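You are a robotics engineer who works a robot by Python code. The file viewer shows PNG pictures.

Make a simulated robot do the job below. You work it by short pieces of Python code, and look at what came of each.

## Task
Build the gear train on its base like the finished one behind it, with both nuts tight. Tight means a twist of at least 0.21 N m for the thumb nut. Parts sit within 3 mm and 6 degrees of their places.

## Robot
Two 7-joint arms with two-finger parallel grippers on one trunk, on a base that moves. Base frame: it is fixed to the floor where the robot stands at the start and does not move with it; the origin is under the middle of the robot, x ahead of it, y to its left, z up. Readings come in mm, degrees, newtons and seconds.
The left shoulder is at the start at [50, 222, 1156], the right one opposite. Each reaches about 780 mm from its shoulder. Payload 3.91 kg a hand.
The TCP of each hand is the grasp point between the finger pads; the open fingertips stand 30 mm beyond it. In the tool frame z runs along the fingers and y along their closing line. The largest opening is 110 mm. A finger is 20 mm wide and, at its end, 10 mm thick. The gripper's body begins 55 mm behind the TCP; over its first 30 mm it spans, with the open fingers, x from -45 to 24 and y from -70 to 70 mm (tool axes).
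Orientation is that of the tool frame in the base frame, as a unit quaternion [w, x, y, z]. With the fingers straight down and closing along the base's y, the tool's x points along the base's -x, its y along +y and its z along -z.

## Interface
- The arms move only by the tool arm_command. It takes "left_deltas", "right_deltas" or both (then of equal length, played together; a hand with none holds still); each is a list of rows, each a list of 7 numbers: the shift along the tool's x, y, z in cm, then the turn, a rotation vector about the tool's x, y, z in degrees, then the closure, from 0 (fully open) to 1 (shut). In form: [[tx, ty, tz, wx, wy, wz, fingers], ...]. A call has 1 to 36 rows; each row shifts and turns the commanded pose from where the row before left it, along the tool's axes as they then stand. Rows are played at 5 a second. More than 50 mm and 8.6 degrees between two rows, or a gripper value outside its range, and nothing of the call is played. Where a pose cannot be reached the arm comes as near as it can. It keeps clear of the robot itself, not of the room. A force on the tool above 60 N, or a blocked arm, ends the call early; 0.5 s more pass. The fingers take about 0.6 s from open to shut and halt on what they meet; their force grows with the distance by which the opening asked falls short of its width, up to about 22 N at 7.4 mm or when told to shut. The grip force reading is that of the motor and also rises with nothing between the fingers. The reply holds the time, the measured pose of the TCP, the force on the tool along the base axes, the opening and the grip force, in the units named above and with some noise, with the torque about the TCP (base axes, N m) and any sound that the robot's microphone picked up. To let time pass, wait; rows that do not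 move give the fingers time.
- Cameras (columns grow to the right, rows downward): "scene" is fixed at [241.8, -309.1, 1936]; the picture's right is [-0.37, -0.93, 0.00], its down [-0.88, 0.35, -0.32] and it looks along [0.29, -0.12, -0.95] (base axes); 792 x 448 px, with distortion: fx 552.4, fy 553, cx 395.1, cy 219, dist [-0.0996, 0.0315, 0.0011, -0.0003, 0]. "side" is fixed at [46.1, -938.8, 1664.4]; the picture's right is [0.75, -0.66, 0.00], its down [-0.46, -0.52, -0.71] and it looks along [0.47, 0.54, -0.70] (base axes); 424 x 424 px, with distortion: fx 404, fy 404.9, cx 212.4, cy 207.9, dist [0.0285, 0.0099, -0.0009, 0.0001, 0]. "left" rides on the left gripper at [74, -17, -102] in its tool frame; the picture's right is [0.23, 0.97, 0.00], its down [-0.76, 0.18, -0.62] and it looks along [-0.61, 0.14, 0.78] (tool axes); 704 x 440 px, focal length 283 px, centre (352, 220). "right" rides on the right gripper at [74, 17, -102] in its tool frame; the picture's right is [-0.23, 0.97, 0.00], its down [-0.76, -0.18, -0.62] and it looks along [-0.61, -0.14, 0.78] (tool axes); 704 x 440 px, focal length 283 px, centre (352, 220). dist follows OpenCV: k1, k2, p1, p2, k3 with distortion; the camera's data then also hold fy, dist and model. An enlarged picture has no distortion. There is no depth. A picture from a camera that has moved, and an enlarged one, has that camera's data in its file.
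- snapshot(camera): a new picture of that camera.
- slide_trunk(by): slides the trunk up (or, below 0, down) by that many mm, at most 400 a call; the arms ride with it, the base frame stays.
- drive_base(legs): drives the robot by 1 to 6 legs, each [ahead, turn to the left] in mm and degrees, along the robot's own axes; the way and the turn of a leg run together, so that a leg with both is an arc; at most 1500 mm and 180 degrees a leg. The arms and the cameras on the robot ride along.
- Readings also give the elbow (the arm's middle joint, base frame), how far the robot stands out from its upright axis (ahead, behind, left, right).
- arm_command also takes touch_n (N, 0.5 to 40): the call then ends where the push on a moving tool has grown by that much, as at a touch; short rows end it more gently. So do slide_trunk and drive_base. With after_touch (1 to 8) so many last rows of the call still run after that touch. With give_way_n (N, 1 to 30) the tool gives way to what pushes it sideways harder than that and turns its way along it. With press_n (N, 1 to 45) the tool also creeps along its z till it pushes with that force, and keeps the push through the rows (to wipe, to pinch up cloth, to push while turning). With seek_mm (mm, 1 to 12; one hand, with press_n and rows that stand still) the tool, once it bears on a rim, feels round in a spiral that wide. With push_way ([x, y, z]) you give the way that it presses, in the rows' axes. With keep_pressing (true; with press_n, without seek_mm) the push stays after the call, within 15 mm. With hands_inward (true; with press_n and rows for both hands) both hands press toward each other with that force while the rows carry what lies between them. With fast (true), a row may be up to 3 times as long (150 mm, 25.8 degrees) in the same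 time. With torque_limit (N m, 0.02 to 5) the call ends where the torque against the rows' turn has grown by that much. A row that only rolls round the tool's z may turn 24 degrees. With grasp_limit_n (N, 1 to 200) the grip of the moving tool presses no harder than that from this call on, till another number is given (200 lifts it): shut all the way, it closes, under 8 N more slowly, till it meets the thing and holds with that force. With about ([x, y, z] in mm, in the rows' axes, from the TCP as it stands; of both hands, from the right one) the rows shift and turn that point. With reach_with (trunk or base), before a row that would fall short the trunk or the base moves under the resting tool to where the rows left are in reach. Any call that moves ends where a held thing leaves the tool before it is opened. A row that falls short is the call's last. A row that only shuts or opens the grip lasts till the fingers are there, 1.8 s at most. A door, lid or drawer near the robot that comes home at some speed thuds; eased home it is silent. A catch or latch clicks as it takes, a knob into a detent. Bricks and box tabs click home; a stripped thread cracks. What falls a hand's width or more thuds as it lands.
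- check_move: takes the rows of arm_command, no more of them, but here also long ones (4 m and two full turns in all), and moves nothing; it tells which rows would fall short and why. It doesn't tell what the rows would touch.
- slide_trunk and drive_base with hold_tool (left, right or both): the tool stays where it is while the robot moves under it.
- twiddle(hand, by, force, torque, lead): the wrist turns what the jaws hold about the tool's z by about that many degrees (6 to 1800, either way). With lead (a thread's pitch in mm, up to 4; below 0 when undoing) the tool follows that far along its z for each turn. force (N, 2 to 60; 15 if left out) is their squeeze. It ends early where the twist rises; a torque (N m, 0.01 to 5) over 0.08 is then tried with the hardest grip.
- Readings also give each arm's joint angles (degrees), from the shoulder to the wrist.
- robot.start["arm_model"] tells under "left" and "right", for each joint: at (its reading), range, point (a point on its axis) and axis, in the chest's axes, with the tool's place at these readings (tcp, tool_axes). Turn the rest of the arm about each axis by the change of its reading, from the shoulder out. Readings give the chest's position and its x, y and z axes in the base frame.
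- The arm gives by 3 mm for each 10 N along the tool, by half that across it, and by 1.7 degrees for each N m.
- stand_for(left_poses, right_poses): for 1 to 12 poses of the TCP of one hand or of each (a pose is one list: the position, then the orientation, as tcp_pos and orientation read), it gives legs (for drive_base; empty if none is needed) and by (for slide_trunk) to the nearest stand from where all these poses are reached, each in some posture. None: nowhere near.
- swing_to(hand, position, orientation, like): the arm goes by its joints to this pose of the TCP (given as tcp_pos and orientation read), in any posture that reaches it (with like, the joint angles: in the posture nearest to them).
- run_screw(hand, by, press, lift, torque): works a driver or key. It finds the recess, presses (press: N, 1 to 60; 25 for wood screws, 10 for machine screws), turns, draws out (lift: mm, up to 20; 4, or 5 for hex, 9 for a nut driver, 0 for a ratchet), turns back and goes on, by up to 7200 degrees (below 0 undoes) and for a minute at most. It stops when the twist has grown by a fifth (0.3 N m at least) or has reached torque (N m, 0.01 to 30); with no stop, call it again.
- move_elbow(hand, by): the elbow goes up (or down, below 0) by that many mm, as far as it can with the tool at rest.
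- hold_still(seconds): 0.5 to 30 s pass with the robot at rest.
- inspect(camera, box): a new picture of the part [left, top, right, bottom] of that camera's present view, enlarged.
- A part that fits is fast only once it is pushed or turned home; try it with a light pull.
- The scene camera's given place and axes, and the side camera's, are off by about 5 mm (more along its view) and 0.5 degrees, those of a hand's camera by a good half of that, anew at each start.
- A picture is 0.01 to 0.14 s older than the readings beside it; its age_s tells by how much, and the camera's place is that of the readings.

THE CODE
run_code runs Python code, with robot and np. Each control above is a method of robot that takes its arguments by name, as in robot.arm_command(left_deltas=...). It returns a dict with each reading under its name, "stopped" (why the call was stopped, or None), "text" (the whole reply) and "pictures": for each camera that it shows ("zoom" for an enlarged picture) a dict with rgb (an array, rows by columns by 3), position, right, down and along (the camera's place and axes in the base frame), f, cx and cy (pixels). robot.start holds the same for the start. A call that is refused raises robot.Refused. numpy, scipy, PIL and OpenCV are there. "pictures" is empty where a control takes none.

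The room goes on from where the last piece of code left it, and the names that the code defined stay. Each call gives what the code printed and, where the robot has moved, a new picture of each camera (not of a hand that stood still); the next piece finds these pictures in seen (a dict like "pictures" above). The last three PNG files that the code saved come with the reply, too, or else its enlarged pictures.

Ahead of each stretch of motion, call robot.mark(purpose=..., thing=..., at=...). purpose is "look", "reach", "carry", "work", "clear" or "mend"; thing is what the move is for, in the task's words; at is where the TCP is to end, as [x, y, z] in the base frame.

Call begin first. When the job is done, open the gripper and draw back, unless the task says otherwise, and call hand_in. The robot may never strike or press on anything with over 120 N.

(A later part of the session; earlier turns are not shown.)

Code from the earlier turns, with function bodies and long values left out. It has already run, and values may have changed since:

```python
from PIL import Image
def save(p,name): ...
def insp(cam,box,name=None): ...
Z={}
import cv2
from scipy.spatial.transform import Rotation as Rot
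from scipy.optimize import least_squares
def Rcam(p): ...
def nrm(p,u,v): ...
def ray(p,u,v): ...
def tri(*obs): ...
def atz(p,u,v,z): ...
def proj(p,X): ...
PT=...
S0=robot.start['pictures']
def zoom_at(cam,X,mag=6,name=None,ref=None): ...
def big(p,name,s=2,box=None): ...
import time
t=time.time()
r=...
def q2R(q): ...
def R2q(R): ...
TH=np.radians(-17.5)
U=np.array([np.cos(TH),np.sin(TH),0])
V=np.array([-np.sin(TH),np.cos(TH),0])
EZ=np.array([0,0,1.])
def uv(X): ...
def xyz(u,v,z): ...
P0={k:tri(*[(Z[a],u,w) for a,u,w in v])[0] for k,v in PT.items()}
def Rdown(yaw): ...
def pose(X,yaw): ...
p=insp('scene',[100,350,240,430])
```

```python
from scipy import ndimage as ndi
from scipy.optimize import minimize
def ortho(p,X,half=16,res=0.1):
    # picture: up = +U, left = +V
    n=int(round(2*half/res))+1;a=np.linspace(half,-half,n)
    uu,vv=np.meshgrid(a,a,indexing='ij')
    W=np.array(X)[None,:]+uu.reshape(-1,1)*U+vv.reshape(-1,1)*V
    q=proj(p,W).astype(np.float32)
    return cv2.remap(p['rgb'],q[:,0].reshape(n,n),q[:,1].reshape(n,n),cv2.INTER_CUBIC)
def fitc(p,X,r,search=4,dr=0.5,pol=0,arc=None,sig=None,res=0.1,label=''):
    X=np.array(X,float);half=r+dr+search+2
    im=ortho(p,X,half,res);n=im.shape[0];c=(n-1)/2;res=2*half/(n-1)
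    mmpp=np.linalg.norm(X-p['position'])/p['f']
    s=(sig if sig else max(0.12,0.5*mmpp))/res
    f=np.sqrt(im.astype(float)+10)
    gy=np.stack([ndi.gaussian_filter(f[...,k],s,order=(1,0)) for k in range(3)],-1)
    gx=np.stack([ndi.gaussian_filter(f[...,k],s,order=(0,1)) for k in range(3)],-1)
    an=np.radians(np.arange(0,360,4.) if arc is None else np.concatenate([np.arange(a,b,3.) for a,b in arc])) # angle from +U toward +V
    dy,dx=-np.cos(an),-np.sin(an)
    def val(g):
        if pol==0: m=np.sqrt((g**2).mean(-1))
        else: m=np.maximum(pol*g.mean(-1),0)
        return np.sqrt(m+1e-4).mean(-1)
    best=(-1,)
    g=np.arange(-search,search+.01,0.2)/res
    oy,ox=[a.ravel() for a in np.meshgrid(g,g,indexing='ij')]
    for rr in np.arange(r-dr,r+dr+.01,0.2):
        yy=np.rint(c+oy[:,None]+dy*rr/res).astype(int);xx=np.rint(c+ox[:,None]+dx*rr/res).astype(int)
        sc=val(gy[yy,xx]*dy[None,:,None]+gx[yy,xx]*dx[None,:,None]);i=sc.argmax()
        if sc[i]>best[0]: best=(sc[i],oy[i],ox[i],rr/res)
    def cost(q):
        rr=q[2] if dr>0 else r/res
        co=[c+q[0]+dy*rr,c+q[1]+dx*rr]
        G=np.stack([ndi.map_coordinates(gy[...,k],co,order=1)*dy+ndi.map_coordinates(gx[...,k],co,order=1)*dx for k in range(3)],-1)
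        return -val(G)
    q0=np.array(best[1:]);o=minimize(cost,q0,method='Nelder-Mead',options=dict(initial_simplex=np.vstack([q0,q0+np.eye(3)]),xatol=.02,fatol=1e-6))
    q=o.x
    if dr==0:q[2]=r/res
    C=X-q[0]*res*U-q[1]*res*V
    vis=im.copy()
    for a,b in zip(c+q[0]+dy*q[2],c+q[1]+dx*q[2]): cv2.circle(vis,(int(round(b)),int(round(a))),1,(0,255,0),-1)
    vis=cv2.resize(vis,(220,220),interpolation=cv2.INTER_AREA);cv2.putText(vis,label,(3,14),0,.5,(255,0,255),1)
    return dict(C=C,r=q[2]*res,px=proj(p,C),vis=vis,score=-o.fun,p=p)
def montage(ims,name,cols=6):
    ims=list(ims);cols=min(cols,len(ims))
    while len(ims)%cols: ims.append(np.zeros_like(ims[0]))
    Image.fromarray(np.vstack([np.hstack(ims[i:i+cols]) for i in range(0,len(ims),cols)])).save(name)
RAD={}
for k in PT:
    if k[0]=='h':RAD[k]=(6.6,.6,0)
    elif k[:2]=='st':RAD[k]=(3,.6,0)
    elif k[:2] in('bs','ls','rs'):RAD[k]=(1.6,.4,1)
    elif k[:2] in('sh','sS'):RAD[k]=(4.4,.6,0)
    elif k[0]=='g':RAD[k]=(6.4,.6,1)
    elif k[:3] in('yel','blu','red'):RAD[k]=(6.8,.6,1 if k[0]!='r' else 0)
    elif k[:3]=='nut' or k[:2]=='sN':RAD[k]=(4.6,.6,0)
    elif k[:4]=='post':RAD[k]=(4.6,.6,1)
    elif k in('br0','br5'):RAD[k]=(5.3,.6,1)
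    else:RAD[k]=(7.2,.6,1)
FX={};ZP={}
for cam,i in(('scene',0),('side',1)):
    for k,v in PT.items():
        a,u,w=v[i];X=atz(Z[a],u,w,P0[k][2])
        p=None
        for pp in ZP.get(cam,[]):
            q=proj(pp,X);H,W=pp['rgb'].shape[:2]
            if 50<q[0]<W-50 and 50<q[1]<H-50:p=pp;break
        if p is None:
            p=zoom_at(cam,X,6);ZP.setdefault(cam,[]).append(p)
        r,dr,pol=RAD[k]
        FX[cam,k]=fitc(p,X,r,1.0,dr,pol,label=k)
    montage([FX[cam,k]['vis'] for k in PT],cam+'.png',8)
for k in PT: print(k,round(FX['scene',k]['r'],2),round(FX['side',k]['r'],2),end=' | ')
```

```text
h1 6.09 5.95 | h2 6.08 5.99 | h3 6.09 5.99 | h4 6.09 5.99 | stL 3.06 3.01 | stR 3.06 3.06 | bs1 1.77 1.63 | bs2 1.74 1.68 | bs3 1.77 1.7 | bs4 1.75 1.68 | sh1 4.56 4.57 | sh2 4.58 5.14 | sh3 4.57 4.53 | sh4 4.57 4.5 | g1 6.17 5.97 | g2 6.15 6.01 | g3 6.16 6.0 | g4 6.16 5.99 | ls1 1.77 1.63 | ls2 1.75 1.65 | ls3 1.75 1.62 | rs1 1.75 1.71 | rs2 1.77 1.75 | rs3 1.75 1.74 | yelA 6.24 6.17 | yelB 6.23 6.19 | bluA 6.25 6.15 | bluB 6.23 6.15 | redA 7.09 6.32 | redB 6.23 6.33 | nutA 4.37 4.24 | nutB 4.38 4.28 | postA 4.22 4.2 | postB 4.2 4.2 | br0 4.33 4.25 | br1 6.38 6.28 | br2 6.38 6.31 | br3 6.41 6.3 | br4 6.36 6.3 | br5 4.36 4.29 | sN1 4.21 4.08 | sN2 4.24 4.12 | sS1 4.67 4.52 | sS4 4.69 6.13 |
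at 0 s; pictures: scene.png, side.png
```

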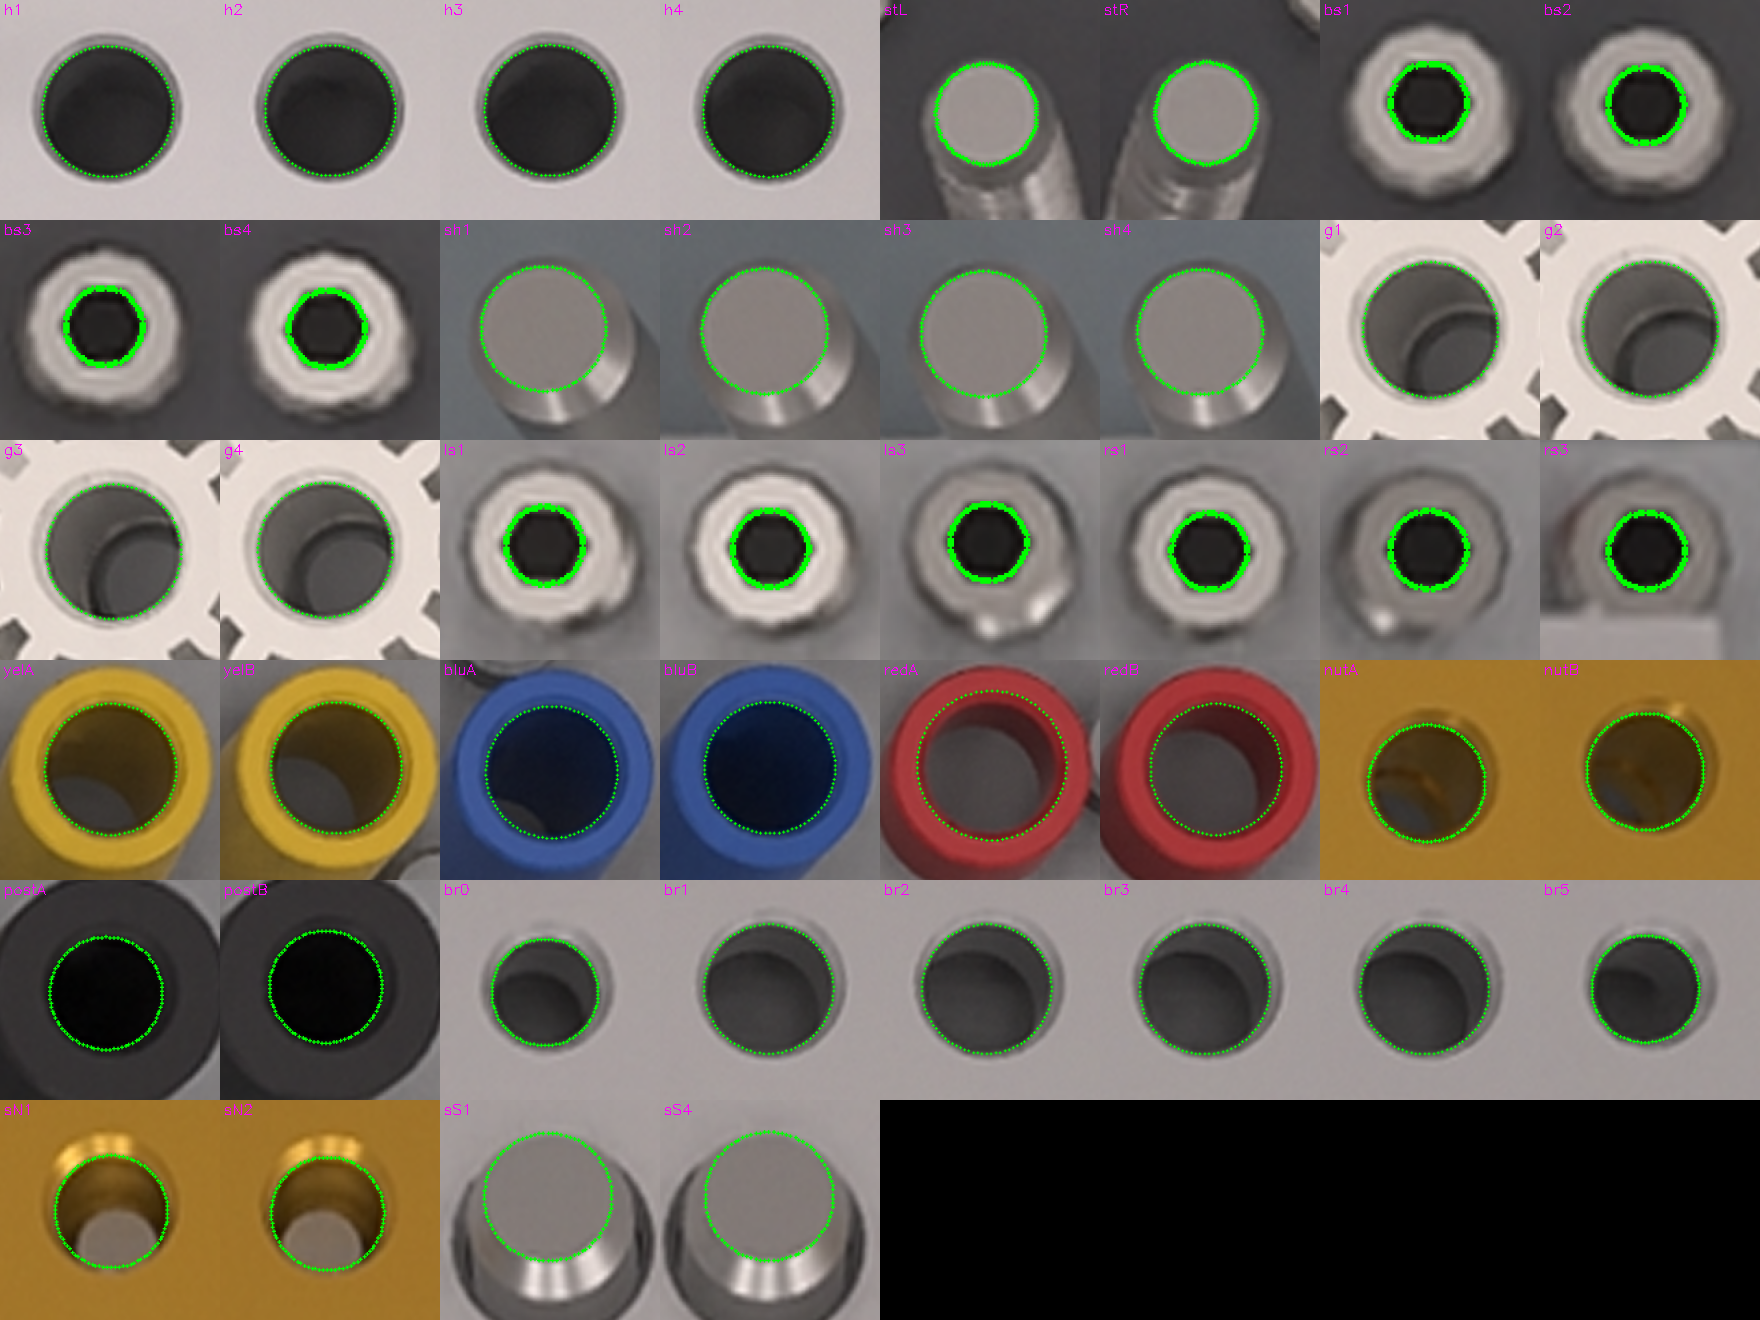

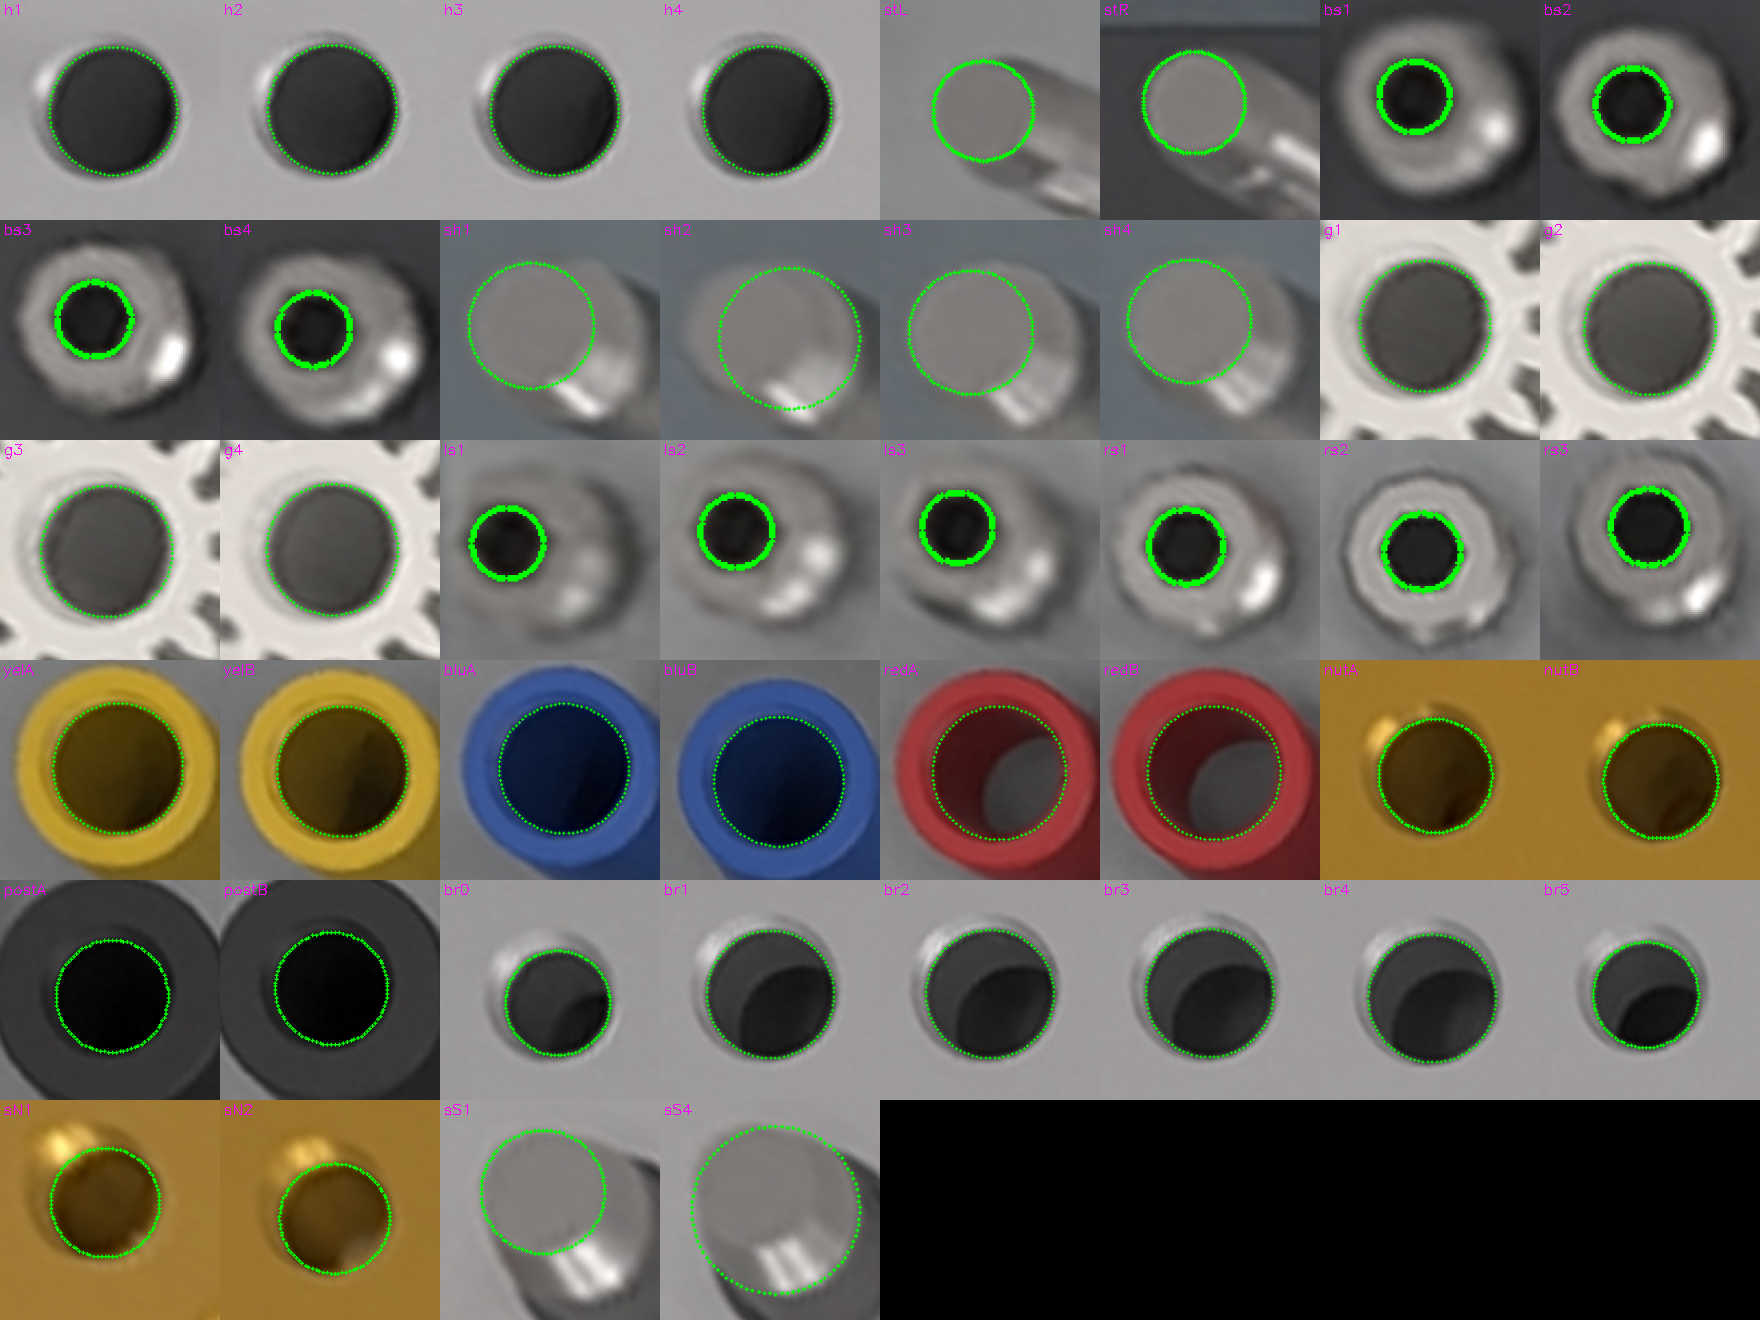

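```python
for k in RAD:
    if k[0]=='h':RAD[k]=(6.08,.2,1)
    elif k[:2]=='st':RAD[k]=(3.04,0,0)
    elif k[:2] in('bs','ls','rs'):RAD[k]=(1.73,0,1)
    elif k[:2] in('sh','sS'):RAD[k]=(4.55,0,0)
    elif k[0]=='g':RAD[k]=(6.12,.2,1)
    elif k[:3] in('yel','blu','red'):RAD[k]=(6.24,0,1 if k[0]!='r' else 0)
    elif k[:3]=='nut' or k[:2]=='sN':RAD[k]=(4.35,.2,1)
    elif k[:4]=='post':RAD[k]=(4.22,0,1)
    elif k in('br0','br5'):RAD[k]=(4.35,.2,1)
    else:RAD[k]=(6.38,.2,1)
for cam,k in[('side','sh2'),('side','sS4'),('scene','redA')]:
    f=FX[cam,k];FX[cam,k]=fitc(f['p'],f['C'],RAD[k][0],2.5,0,0,label=k)
OBS=[dict(cam=c,p=f['p'],k=k,px=f['px'],view=c) for (c,k),f in FX.items()]
vis=[FX[c]['vis'] for c in[('side','sh2'),('side','sS4'),('scene','redA')]]
for cam,z,pts in[('right','r0_base',dict(h4=(210,219),h3=(303,224),h2=(394,229),h1=(485,234),bs3=(52,122),bs2=(59,251),bs4=(654,157),stR=(73,342))),
    ('left','l0_gears',dict(g4=(215,150),g3=(429,237),g2=(160,293),g1=(358,367),ls1=(595,198))),
    ('left','l0_base',dict(h4=(49,114),h3=(174,164),h2=(292,212),h1=(404,257),bs4=(609,247),stL=(421,406)))]:
    for k,q in pts.items():
        r,dr,pol=RAD[k];f=fitc(Z[z],atz(Z[z],*q,P0[k][2]),r,1.4,dr,pol,label=cam+k);vis.append(f['vis'])
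        OBS.append(dict(cam=cam,p=Z[z],k=k,px=f['px'],view=cam+'0'))
montage(vis,'a.png',8)
CAMS=['scene','side','left','right']
CE={c:np.zeros(6) for c in CAMS}
def cor(p,cam,e=None):
    e=CE[cam] if e is None else e
    R=Rcam(p);R2=R@Rot.from_rotvec(np.radians(e[3:])).as_matrix()
    q=dict(p);q['position']=p['position']+R@e[:3];q['right'],q['down'],q['along']=R2.T;return q
SAMEZ=[['h1','h2','h3','h4'],['stL','stR'],['bs1','bs2','bs3','bs4'],['sh1','sh2','sh3','sh4'],['g1','g2','g3','g4'],['ls1','ls2','ls3'],['rs1','rs2','rs3'],['yelA','yelB'],['bluA','bluB'],['postA','postB'],['br1','br2','br3','br4']]
PB=dict(P0);VE={}
def bundle(vs_t=0.6,vs_r=0.08,verbose=True,extra=None):
    global PB,VE
    ks=sorted({o['k'] for o in OBS});vs=sorted({o['view'] for o in OBS if o['cam'] in('left','right')})
    ci=np.array([CAMS.index(o['cam']) for o in OBS]);ki=np.array([ks.index(o['k']) for o in OBS])
    vi=np.array([vs.index(o['view']) if o['view'] in vs else len(vs) for o in OBS])
    R0=np.array([Rcam(o['p']) for o in OBS]);T0=np.array([o['p']['position'] for o in OBS]);N=np.array([nrm(o['p'],*o['px']) for o in OBS]);N/=np.linalg.norm(N,axis=1)[:,None]
    sg=np.array([o.get('sg',0.2 if o['cam']=='side' else 0.12) for o in OBS])
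    x0=np.concatenate([np.concatenate([CE[c] for c in CAMS]),np.concatenate([PB[k] for k in ks]),np.zeros(6*len(vs))])
    def un(x): return x[:24].reshape(4,6),x[24:24+3*len(ks)].reshape(-1,3),np.vstack([x[24+3*len(ks):].reshape(-1,6),np.zeros(6)])
    def err(x):
        c,P,v=un(x)
        R=Rot.from_rotvec(np.radians(v[:,3:])).as_matrix()[vi]@R0@Rot.from_rotvec(np.radians(c[:,3:])).as_matrix()[ci]
        T=T0+np.einsum('nij,nj->ni',R0,c[ci,:3])+v[vi,:3]
        q=np.einsum('nij,ni->nj',R,P[ki]-T)
        return q-N*(q*N).sum(1)[:,None]
    def res(x):
        c,P,v=un(x);out=[(err(x)/sg[:,None]).ravel()]
        out.append((c/np.array([[4,4,8,.4,.4,.4]]*2+[[2,2,3,.25,.25,.25]]*2)).ravel())
        out.append((v[:-1]/np.array([vs_t]*3+[vs_r]*3)).ravel())
        for g in SAMEZ:
            z=np.array([P[ks.index(k),2] for k in g]);out.append((z-z.mean())/0.08)
        out.append([(np.linalg.norm(P[ks.index('h1')]-P[ks.index('h4')])-120)/0.5])
        if extra: out.append(extra(c,{k:P[i] for i,k in enumerate(ks)}))
        return np.concatenate(out)
    s=least_squares(res,x0,loss='soft_l1',f_scale=2.)
    c,P,v=un(s.x)
    for i,n in enumerate(CAMS):CE[n]=c[i]
    PB.update({k:P[i] for i,k in enumerate(ks)});VE={n:v[i] for i,n in enumerate(vs)}
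    e=np.linalg.norm(err(s.x),axis=1)
    if verbose:
        print('rms',np.sqrt((e**2).mean()),'worst',[(OBS[i]['view'],OBS[i]['k'],round(e[i],2)) for i in np.argsort(-e)[:5]])
        for n in CAMS:print(n,CE[n])
        for n in vs:print(n,uv(VE[n][:3]),uv(VE[n][3:]))
bundle()
for k in PT: print(k,uv(PB[k]))
```

```text
rms 0.22207304022100174 worst [('side', 'sh2', np.float64(2.23)), ('side', 'sh1', np.float64(0.16)), ('side', 'sh3', np.float64(0.16)), ('side', 'g1', np.float64(0.15)), ('side', 'sh4', np.float64(0.14))]
scene [-4.24 -0.56 -3.45 -0.42  0.15  0.1 ]
side [ 1.88 -2.17 -7.56 -0.   -0.32  0.1 ]
left [ 0.56 -0.62  1.37  0.01 -0.05  0.01]
right [-1.26 -0.28 -0.3  -0.18 -0.09  0.02]
left0 [-0.03  0.04 -0.08] [-0. -0. -0.]
right0 [-0.02 -0.11 -0.01] [-0.   -0.02 -0.01]
h1 [ 648.99 -162.31  881.62]
h2 [ 649.08 -202.17  881.62]
h3 [ 649.17 -241.99  881.61]
h4 [ 649.22 -281.8   881.63]
stL [ 648.84 -113.44  954.17]
stR [ 649.25 -330.7   954.19]
bs1 [686.13 -94.2  868.46]
bs2 [ 686.58 -349.72  868.46]
bs3 [ 612.15 -349.9   868.45]
bs4 [611.64 -94.38 868.47]
sh1 [794.25 140.53 944.07]
sh2 [794.39  90.08 944.01]
sh3 [794.47  39.9  944.07]
sh4 [794.55 -10.36 944.07]
g1 [713.82 110.09 883.58]
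g2 [714.01  24.52 883.55]
g3 [628.26 109.89 883.57]
g4 [628.45  24.38 883.56]
ls1 [589.92 163.14 866.55]
ls2 [590.32 -29.12 866.53]
ls3 [817.75 -28.42 866.54]
rs1 [ 591.23 -395.25  866.16]
rs2 [ 591.72 -642.71  866.15]
rs3 [ 819.29 -642.3   866.15]
yelA [ 725.41 -417.79  883.72]
yelB [ 623.44 -474.55  883.71]
bluA [ 652.26 -434.4   893.65]
bluB [ 743.7  -605.93  893.64]
redA [ 611.69 -420.97  873.24]
redB [ 652.13 -515.12  873.52]
nutA [ 697.48 -486.74  879.35]
nutB [ 709.6  -550.16  879.14]
postA [ 675.05 -596.28  914.73]
postB [ 614.71 -596.41  914.73]
br0 [ 795.45 -408.79  879.47]
br1 [ 795.62 -457.71  879.21]
br2 [ 795.72 -497.56  879.21]
br3 [ 795.78 -537.44  879.21]
br4 [ 795.89 -577.31  879.21]
br5 [ 796.06 -626.23  879.11]
sN1 [ 980.72 -112.74 1108.94]
sN2 [ 981.26 -330.09 1108.69]
sS1 [ 981.09 -161.53 1097.27]
sS4 [ 981.26 -281.18 1097.31]
at 0 s; pictures: a.png
```

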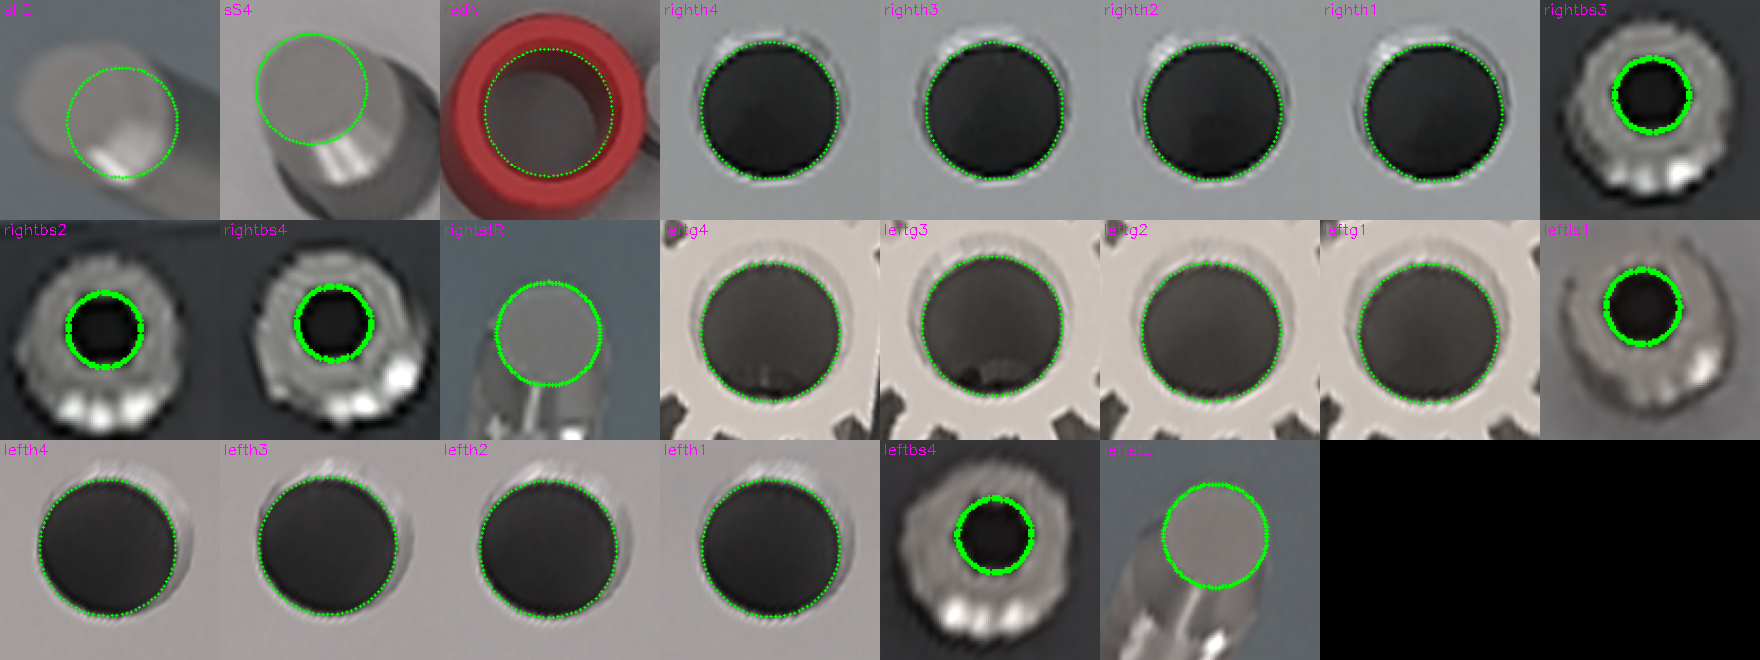

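```python
OBS=[o for o in OBS if not(o['cam']=='side' and o['k']=='sh2')]
robot.mark(purpose='reach',thing='gear train parts on the bench',at=[float(a) for a in xyz(606,-226,1187)])
r=robot.drive_base(legs=[[0,-58.2],[347,0],[0,40.7]])
print(r['text']);LAST=r
for h in('left','right'):
    print(uv(np.array(r[h+'_tcp_pos'])))
```

```text
time_s: 6.8
left_tcp_pos: [502.1, -402.3, 1186.5]
left_orientation: [0.0, 0.16, 0.987, 0.0]
left_ft_force: [0.9, 0.1, -0.4]
left_torque: [0.02, -0.01, 0.02]
left_gripper_width: 110.0
left_finger_force: 0.1
left_joint angles: [118.9, 14.2, -80.2, 94.2, -60.0, 103.3, -93.9]
left_elbow: [552.9, -126.8, 1302.9]
right_tcp_pos: [324.1, -735.1, 1151.8]
right_orientation: [0.001, 0.161, 0.987, 0.001]
right_ft_force: [-0.6, 1.1, -0.2]
right_torque: [0.01, 0.02, 0.02]
right_gripper_width: 109.9
right_finger_force: 0.2
right_joint angles: [17.6, 107.3, 11.8, 119.2, 120.2, -106.4, 32.7]
right_elbow: [55.4, -785.3, 1248.7]
trunk travel left (down, up): [-398.0, 84.0]
robot x, y, heading: [175.0, -296.1, -18.6]
stands out: [387.0, 293.0, 333.0, 576.0]
chest position: [174.9, -294.7, 1156.7]
chest axes: [[0.949, -0.3154, 0.0001], [0.3154, 0.949, 0.0002], [-0.0001, -0.0002, 1.0]]
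[ 599.84 -232.7  1186.5 ]
[ 530.15 -603.62 1151.8 ]
at 7 s; pictures: scene, right, left, side
```

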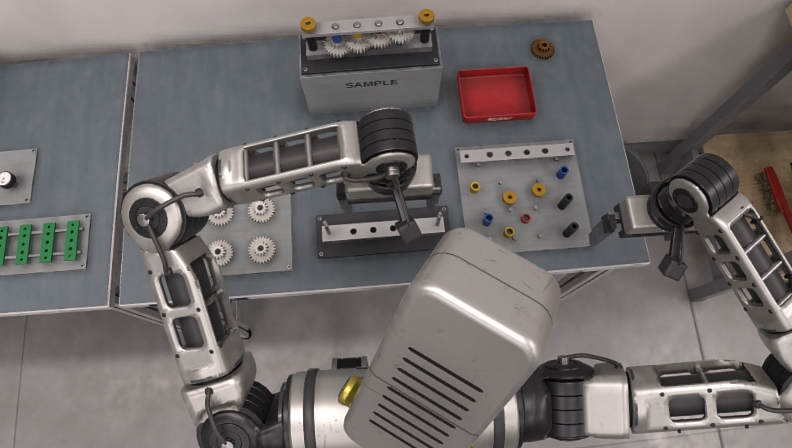

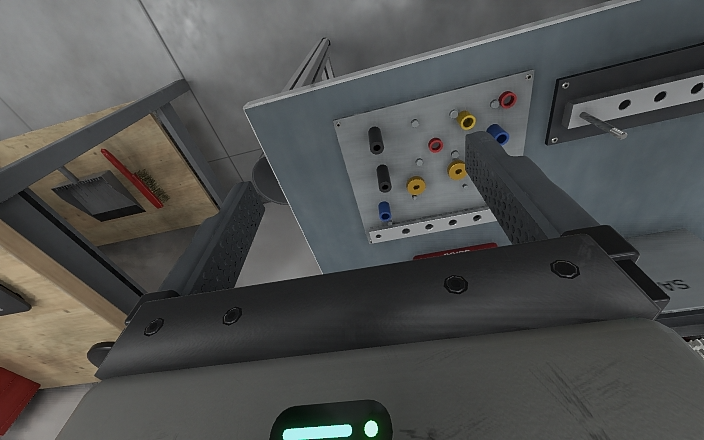

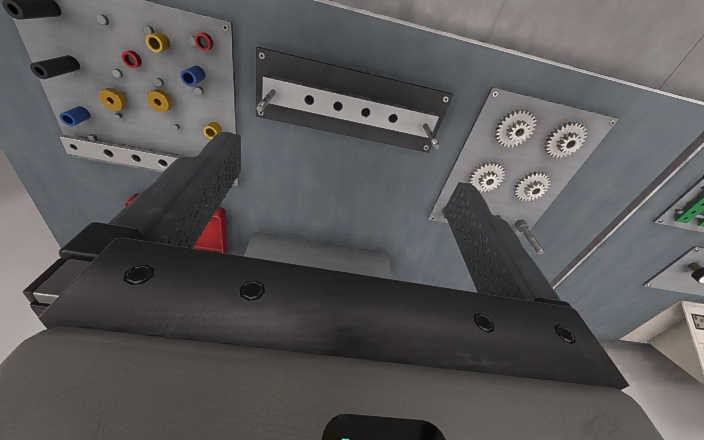

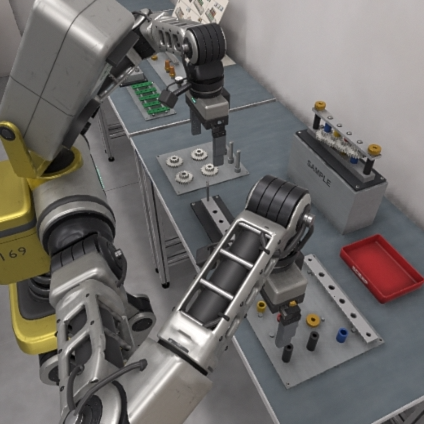

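```python
def observe(cam,keys,view,search=3,mag=4,name='a.png',add=True,quiet=False,cols=8):
    ref=robot.snapshot(camera=cam)['pictures'][cam];pics=[];out=[];vis=[]
    H,W=ref['rgb'].shape[:2]
    for k in keys:
        X=PB[k];q=proj(cor(ref,cam),X)
        if not(5<q[0]<W-5 and 5<q[1]<H-5): print(k,'out of view');continue
        r,dr,pol=RAD[k];p=None
        for pp in pics:
            q=proj(cor(pp,cam),X);m=(r+search+1)*pp['f']/((X-pp['position'])@pp['along'])*1.2
            if m<q[0]<W-m and m<q[1]<H-m:p=pp;break
        if p is None: p=zoom_at(cam,X,mag,ref=cor(ref,cam));pics.append(p)
        f=fitc(cor(p,cam),X,r,search,dr,pol,label=k);vis.append(f['vis'])
        out.append(dict(cam=cam,p=p,k=k,px=f['px'],view=view,d=uv(f['C']-X)))
        if not quiet: print(k,uv(f['C']-X)[:2],round(f['r'],2),end=' | ')
    print()
    if name and vis: montage(vis,name,cols)
    if add: OBS.extend(out)
    return out
def drop(view,*ks):
    global OBS
    OBS=[o for o in OBS if not(o['view']==view and (not ks or o['k'] in ks))]
observe('left',['h1','h2','h3','h4','stL','stR','bs1','bs3','bs4','g1','g2','g3','g4','ls1','ls2','ls3','sh1','rs1','redA','redB','yelB','bluA','bluB','nutA','nutB','postA','br3','br4','br5'],'left1',name='a.png')
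observe('right',['h2','h3','h4','stR','bs2','bs3','rs1','rs2','rs3','redA','redB','yelB','bluB','nutB','postA','postB','br3','br4','br5'],'right1',name='b.png')
for h in('left','right'):
    p=seen[h];R=q2R(LAST[h+'_orientation']);T=np.array(LAST[h+'_tcp_pos'])
    print(h,R.T@(p['position']-T));print(np.round(1000*(R.T@Rcam(p)).T,1))
```

```text
h1 [-2.28 -0.36] 6.04 | h2 [-2.34 -0.34] 6.04 | h3 [-2.37 -0.29] 6.04 | h4 [-2.38 -0.27] 6.04 | stL [-2.26 -0.45] 3.04 | stR [-2.43 -0.24] 3.04 | bs1 [-2.31 -0.5 ] 1.73 | bs3 [-2.41 -0.14] 1.73 | bs4 [-2.23 -0.37] 1.73 | g1 [-2.14 -0.63] 6.08 | g2 [-2.23 -0.59] 6.12 | g3 [-1.97 -0.51] 6.08 | g4 [-2.08 -0.5 ] 6.1 | ls1 [-1.92 -0.51] 1.73 | ls2 [-2.08 -0.33] 1.73 | ls3 [-2.35 -0.81] 1.73 | sh1 [-2.09 -0.72] 4.55 | rs1 [-2.49 -0.12] 1.73 | redA [-2.49 -0.06] 6.24 | redB [-2.56  0.09] 6.24 | yelB [-2.55  0.09] 6.24 | bluA [-2.52 -0.09] 6.24 | bluB [-2.95  0.07] 6.24 | nutA [-2.56 -0.08] 4.27 | nutB [-2.63 -0.25] 4.22 | postA [-2.66 -0.02] 4.22 | br3 [-2.86 -0.25] 6.27 | br4 [-2.9  -0.16] 6.26 | br5 [-3.   -0.12] 4.26 | 
h2 [-1.64  2.71] 6.07 | h3 [-1.68  2.63] 6.09 | h4 [-1.68  2.55] 6.11 | stR [-1.47  2.52] 3.04 | bs2 [-1.78  2.35] 1.73 | bs3 [-1.76  2.53] 1.73 | rs1 [-1.81  2.68] 1.73 | rs2 [-1.88  2.13] 1.73 | rs3 [-2.11  1.96] 1.73 | redA [-1.69  2.73] 6.24 | redB [-1.74  2.34] 6.24 | yelB [-1.79  2.39] 6.24 | bluB [-1.94  2.13] 6.24 | nutB [-1.68  2.28] 4.27 | postA [-1.56  2.21] 4.22 | postB [-1.63  2.28] 4.22 | br3 [-1.92  2.14] 6.29 | br4 [-1.97  2.14] 6.3 | br5 [-1.94  2.09] 4.29 | 
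left [  76.47  -17.56 -102.3 ]
[[ 228.7  973.5    1.1]
 [-760.3  179.3 -624.4]
 [-608.   141.9  781.1]]
right [  73.22   16.56 -102.38]
[[-225.2  974.3    2.5]
 [-763.8 -174.9 -621.3]
 [-604.9 -141.8  783.5]]
at 7 s; pictures: a.png, b.png
```

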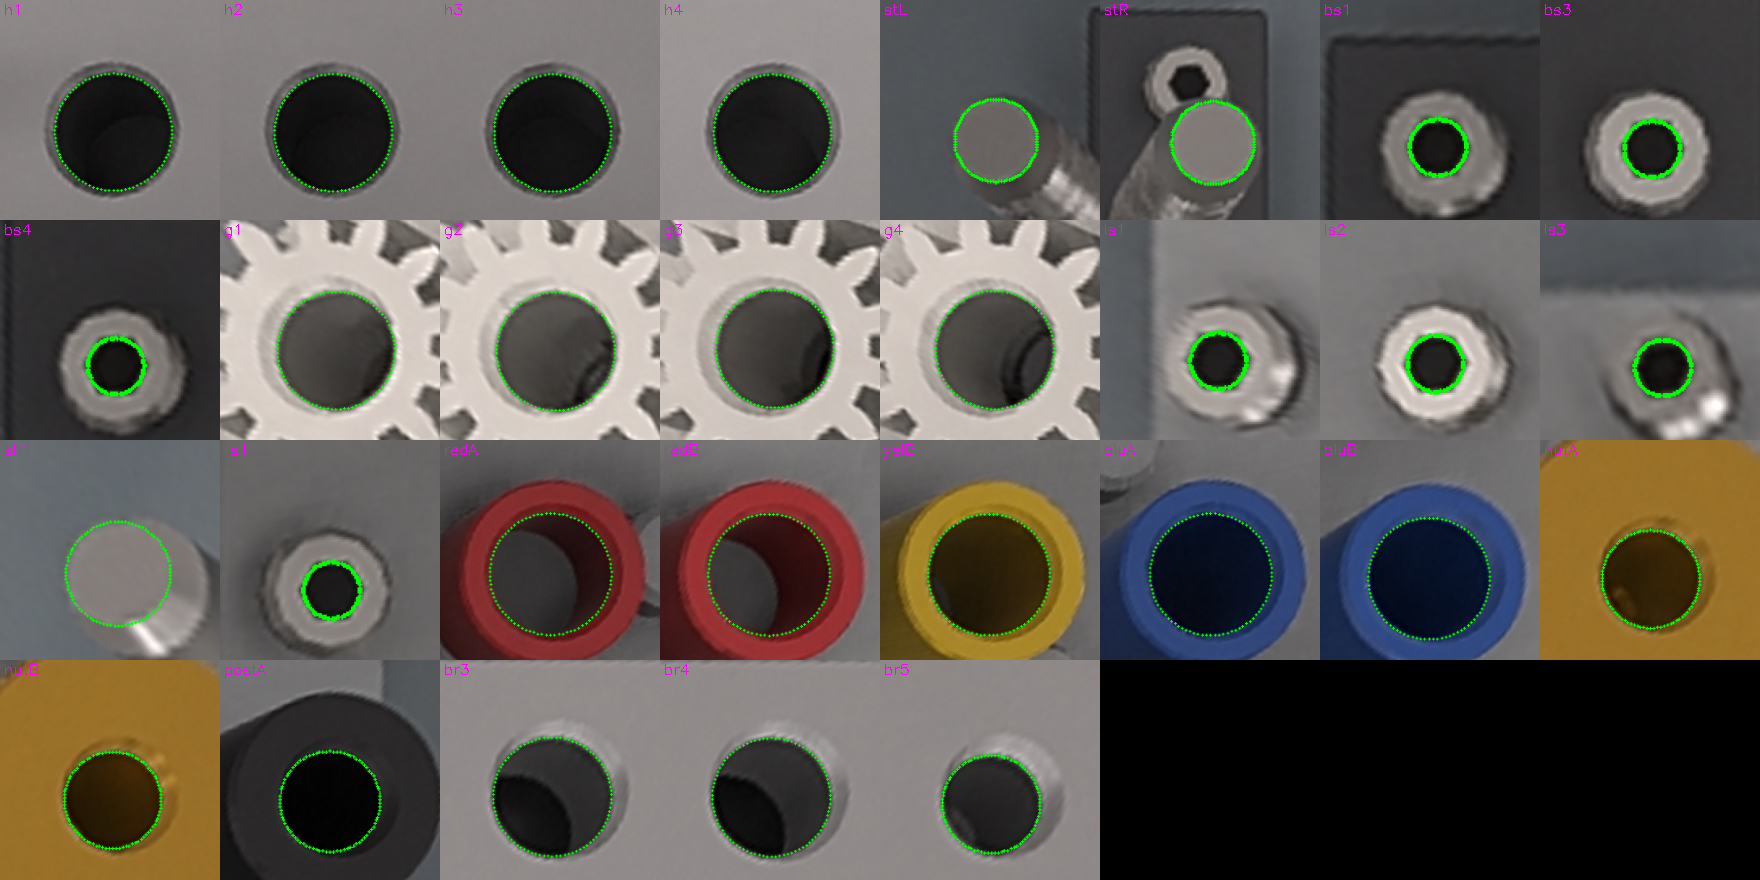

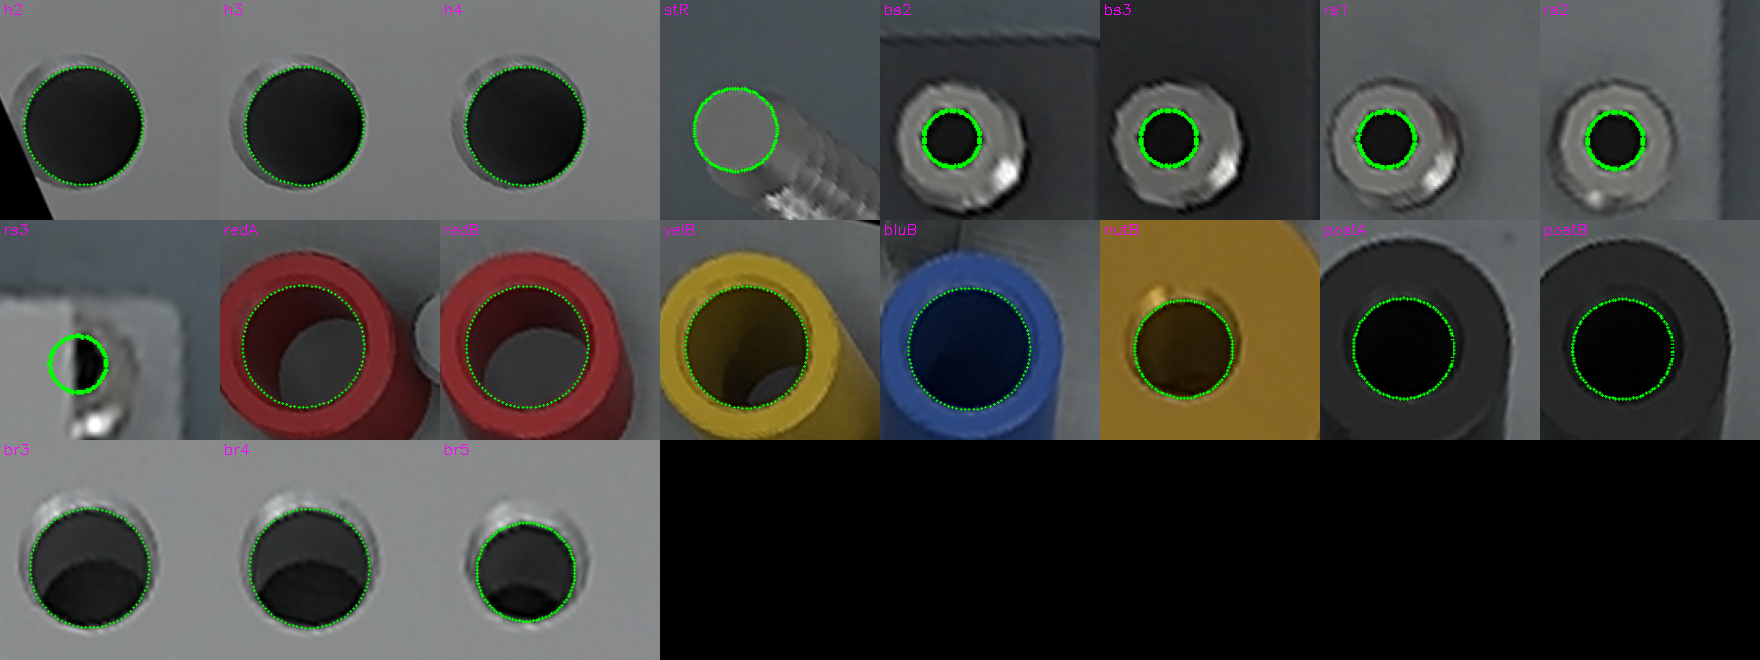

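```python
drop('right1','rs3')
t=time.time();bundle(vs_t=1.2,vs_r=0.1);print(time.time()-t)
for k in PT: print(k,uv(PB[k]))
print(LAST['right_orientation'],LAST['left_orientation'])
AM=robot.start['arm_model']
def fk(h,r):
    m=AM[h];q=np.array(r[h+'_joint angles'])-m['at'];T=np.array(m['tcp'],float);R=np.array(m['tool_axes']).T
    for i in range(6,-1,-1):
        a=np.array(m['axis'][i]);a=a/np.linalg.norm(a);Q=Rot.from_rotvec(a*np.radians(q[i])).as_matrix();o=np.array(m['point'][i])
        T=o+Q@(T-o);R=Q@R
    C=np.array(r['chest axes']).T
    return np.array(r['chest position'])+C@T,C@R
for r in(robot.start,LAST):
    for h in('left','right'): print(fk(h,r)[0]-r[h+'_tcp_pos'])
```

```text
rms 0.046676855449268584 worst [('side', 'redB', np.float64(0.16)), ('side', 'redA', np.float64(0.16)), ('side', 'bs2', np.float64(0.14)), ('side', 'stR', np.float64(0.14)), ('side', 'g1', np.float64(0.12))]
scene [-5.35 -0.12 -1.84 -0.44  0.2   0.13]
side [ 0.49 -3.14 -5.52 -0.03 -0.3   0.14]
left [ 0.58  0.06  1.68  0.01 -0.08  0.01]
right [-1.38 -0.53  0.05 -0.27 -0.08  0.05]
left0 [-0.35 -0.4  -0.38] [-0.01  0.01 -0.04]
left1 [0.61 0.52 0.19] [-0.   -0.02  0.03]
right0 [-0.56  0.21  0.21] [-0.01  0.02 -0.01]
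right1 [ 0.22 -0.84 -0.34] [-0.01 -0.06 -0.01]
0.5281660556793213
h1 [ 647.88 -162.29  882.77]
h2 [ 647.94 -202.04  882.78]
h3 [ 648.   -241.76  882.77]
h4 [ 648.04 -281.47  882.78]
stL [ 647.79 -113.53  955.08]
stR [ 648.07 -330.23  955.09]
bs1 [684.94 -94.44 869.63]
bs2 [ 685.26 -349.22  869.63]
bs3 [ 611.02 -349.35  869.63]
bs4 [610.68 -94.53 869.64]
sh1 [792.84 139.42 945.21]
sh2 [792.94  89.27 945.21]
sh3 [793.    39.13 945.21]
sh4 [793.05 -10.96 945.21]
g1 [712.69 109.24 884.68]
g2 [712.84  23.94 884.66]
g3 [627.43 109.13 884.67]
g4 [627.55  23.87 884.66]
ls1 [589.23 162.23 867.69]
ls2 [589.5  -29.41 867.69]
ls3 [816.25 -29.01 867.69]
rs1 [ 590.05 -394.53  867.55]
rs2 [ 590.39 -641.34  867.54]
rs3 [ 817.29 -641.1   867.55]
yelA [ 723.92 -417.14  884.85]
yelB [ 622.19 -473.64  884.83]
bluA [ 650.97 -433.63  894.82]
bluB [ 741.96 -604.79  894.81]
redA [ 610.46 -420.14  874.67]
redB [ 650.81 -514.11  874.72]
nutA [ 696.02 -485.87  880.6 ]
nutB [ 707.97 -549.11  880.65]
postA [ 673.56 -595.07  916.02]
postB [ 613.36 -595.14  916.01]
br0 [ 793.73 -408.22  880.68]
br1 [ 793.83 -457.    880.53]
br2 [ 793.89 -496.74  880.53]
br3 [ 793.91 -536.55  880.54]
br4 [ 793.99 -576.29  880.54]
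br5 [ 794.1  -625.07  880.49]
sN1 [ 978.82 -113.02 1109.28]
sN2 [ 979.21 -329.77 1109.11]
sS1 [ 979.15 -161.68 1097.66]
sS4 [ 979.24 -281.   1097.74]
[0.001, 0.161, 0.987, 0.001] [0.0, 0.16, 0.987, 0.0]
[ 0.57 -0.4   1.  ]
[0.46 0.82 1.29]
[-3.07 -0.26  1.23]
[-0.63 -0.75 -0.14]
at 7 s; pictures: none, as the robot has not moved
```

```python
import inspect as _i
def mount(h):
    s=1 if h=='left' else -1
    al=np.array([-0.6078,0.1427*s,0.7812]);al/=np.linalg.norm(al);ri=np.array([0.1427*s,0.6078,0]);ri/=np.linalg.norm(ri)
    return np.array([73.9,-17.35*s,-102.2]),np.array([ri,np.cross(al,ri),al]).T
def tool_from_cam(h,p):
    m,M=mount(h);R=Rcam(p)@M.T;return p['position']-R@m,R
def yawtilt(R):
    yaw=np.degrees(np.arctan2(-R[1,0],-R[0,0]));z=R[:,2]
    return np.array([yaw+17.5,np.degrees(z@U),np.degrees(z@V)])
CMD={};GR={'left':0.,'right':0.}
for h in GR:
    CMD[h]=tool_from_cam(h,seen[h]);print(h,uv(CMD[h][0]),yawtilt(CMD[h][1]))
def RY(y): return Rdown(y-17.5)
def gw(w): return float(np.clip(1-w/110,0,1))
def plan(h,wps,R1=None,grip=None,vmax=42,acc=16,blend=35,rspan=(0,1),gspan=(0,1),vend=None,wmax=8.2):
    T0,R0=CMD[h];P=[T0]+[np.array(w,float) for w in wps];pts=[P[0]]
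    for i in range(1,len(P)-1):
        a,b,c=P[i-1],P[i],P[i+1];la,lc=np.linalg.norm(b-a),np.linalg.norm(c-b)
        bl=blend[i-1] if np.ndim(blend) else blend
        s=b+(a-b)/la*min(bl,la*(.95 if i==1 else .5));e=b+(c-b)/lc*min(bl,lc*(.95 if i==len(P)-2 else .5))
        pts+=[(1-t)**2*s+2*t*(1-t)*b+t*t*e for t in np.linspace(0,1,15)]
    pts.append(P[-1]);pts=np.array(pts);S=np.r_[0,np.cumsum(np.linalg.norm(np.diff(pts,axis=0),axis=1))];L=max(S[-1],1e-6)
    R1=R0 if R1 is None else R1;rv=Rot.from_matrix(R0.T@R1).as_rotvec();g0=GR[h];g1=g0 if grip is None else grip
    for n in range(1,200):
        i=np.arange(n);w=np.minimum(np.minimum((i+.7)*acc,(n-i-.3)*(vend or acc)),vmax)
        if w.sum()<L:continue
        f=np.cumsum(w)/w.sum();fr=np.clip((f-rspan[0])/(rspan[1]-rspan[0]),0,1)
        if np.degrees(np.linalg.norm(rv))*np.diff(np.r_[0,fr]).max()<=wmax:break
    fg=np.clip((f-gspan[0])/(gspan[1]-gspan[0]),0,1)
    return [(np.array([np.interp(a*L,S,pts[:,k]) for k in range(3)]),R0@Rot.from_rotvec(rv*b).as_matrix(),g0+(g1-g0)*c) for a,b,c in zip(f,fr,fg)]
def rows_of(h,ps):
    T,R=CMD[h];rows=[]
    for T1,R1,g in ps:
        rows.append([float(a) for a in R.T@(T1-T)/10]+[float(a) for a in np.degrees(Rot.from_matrix(R.T@R1).as_rotvec())]+[float(np.clip(g,0,1))]);T,R=T1,R1
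    return rows
LOG=[]
def run(h,ps,say=True,**kw):
    global LAST
    r=robot.arm_command(**{h+'_deltas':rows_of(h,ps)},**kw);LAST=r
    CMD[h]=(ps[-1][0].copy(),ps[-1][1].copy());GR[h]=ps[-1][2]
    return report(h,r,say,len(ps),resync=bool(r['stopped']) or 'press_n' in kw or 'give_way_n' in kw)
def report(h,r,say=True,n=0,resync=False):
    p=r['pictures'].get(h) if r.get('pictures') else None
    if p is None:p=robot.snapshot(camera=h)['pictures'][h]
    T,R=tool_from_cam(h,p);r['T'],r['R']=T,R
    LOG.append((h,CMD[h],T,R,{k:v for k,v in r.items() if k!='pictures'}))
    if say:
        print(f"[{h} {n} rows t={r['time_s']}] stop={r['stopped']} cmd",uv(CMD[h][0]),'cam',uv(T),'read',uv(np.array(r[h+'_tcp_pos'])),'ori',yawtilt(R),'\n    F',uv(np.array(r[h+'_ft_force'])),'M',uv(np.array(r[h+'_torque'])),'w',r[h+'_gripper_width'],'gf',r[h+'_finger_force'],'q',np.round(r[h+'_joint angles']),'chest z',r['chest position'][2])
        known=('time_s','left_','right_','trunk travel','robot x','stands out','chest ')
        ex=[l for l in r['text'].split('\n') if l and not l.startswith(known)]
        if ex:print('    ',ex)
    if resync: CMD[h]=(T,CMD[h][1])
    return r
def mark(purpose,thing,at): robot.mark(purpose=purpose,thing=thing,at=[float(a) for a in at])
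def at_z(X,z): return np.array([X[0],X[1],z])
ps=plan('left',[at_z(PB['sh4'],1050),at_z(PB['sh4'],992)],RY(90),gw(36),blend=55,rspan=(0,.95))
print(len(ps),robot.check_move(left_deltas=rows_of('left',ps))['text'])
FING={'left':[(110,insp('left',[180,110,290,180])),(110,insp('left',[410,160,520,230]))],
      'right':[(110,insp('right',[190,160,300,230])),(110,insp('right',[430,110,540,180]))]}
montage([a[1]['rgb'] for h in FING for a in FING[h]],'a.png',2)
```

```text
left [ 597.29 -232.96 1186.61] [-0.91  0.02 -0.06]
right [ 530.44 -604.32 1151.7 ] [-0.83 -0.15  0.04]
14 every row is in reach
at 7 s; pictures: scene, side, a.png
```

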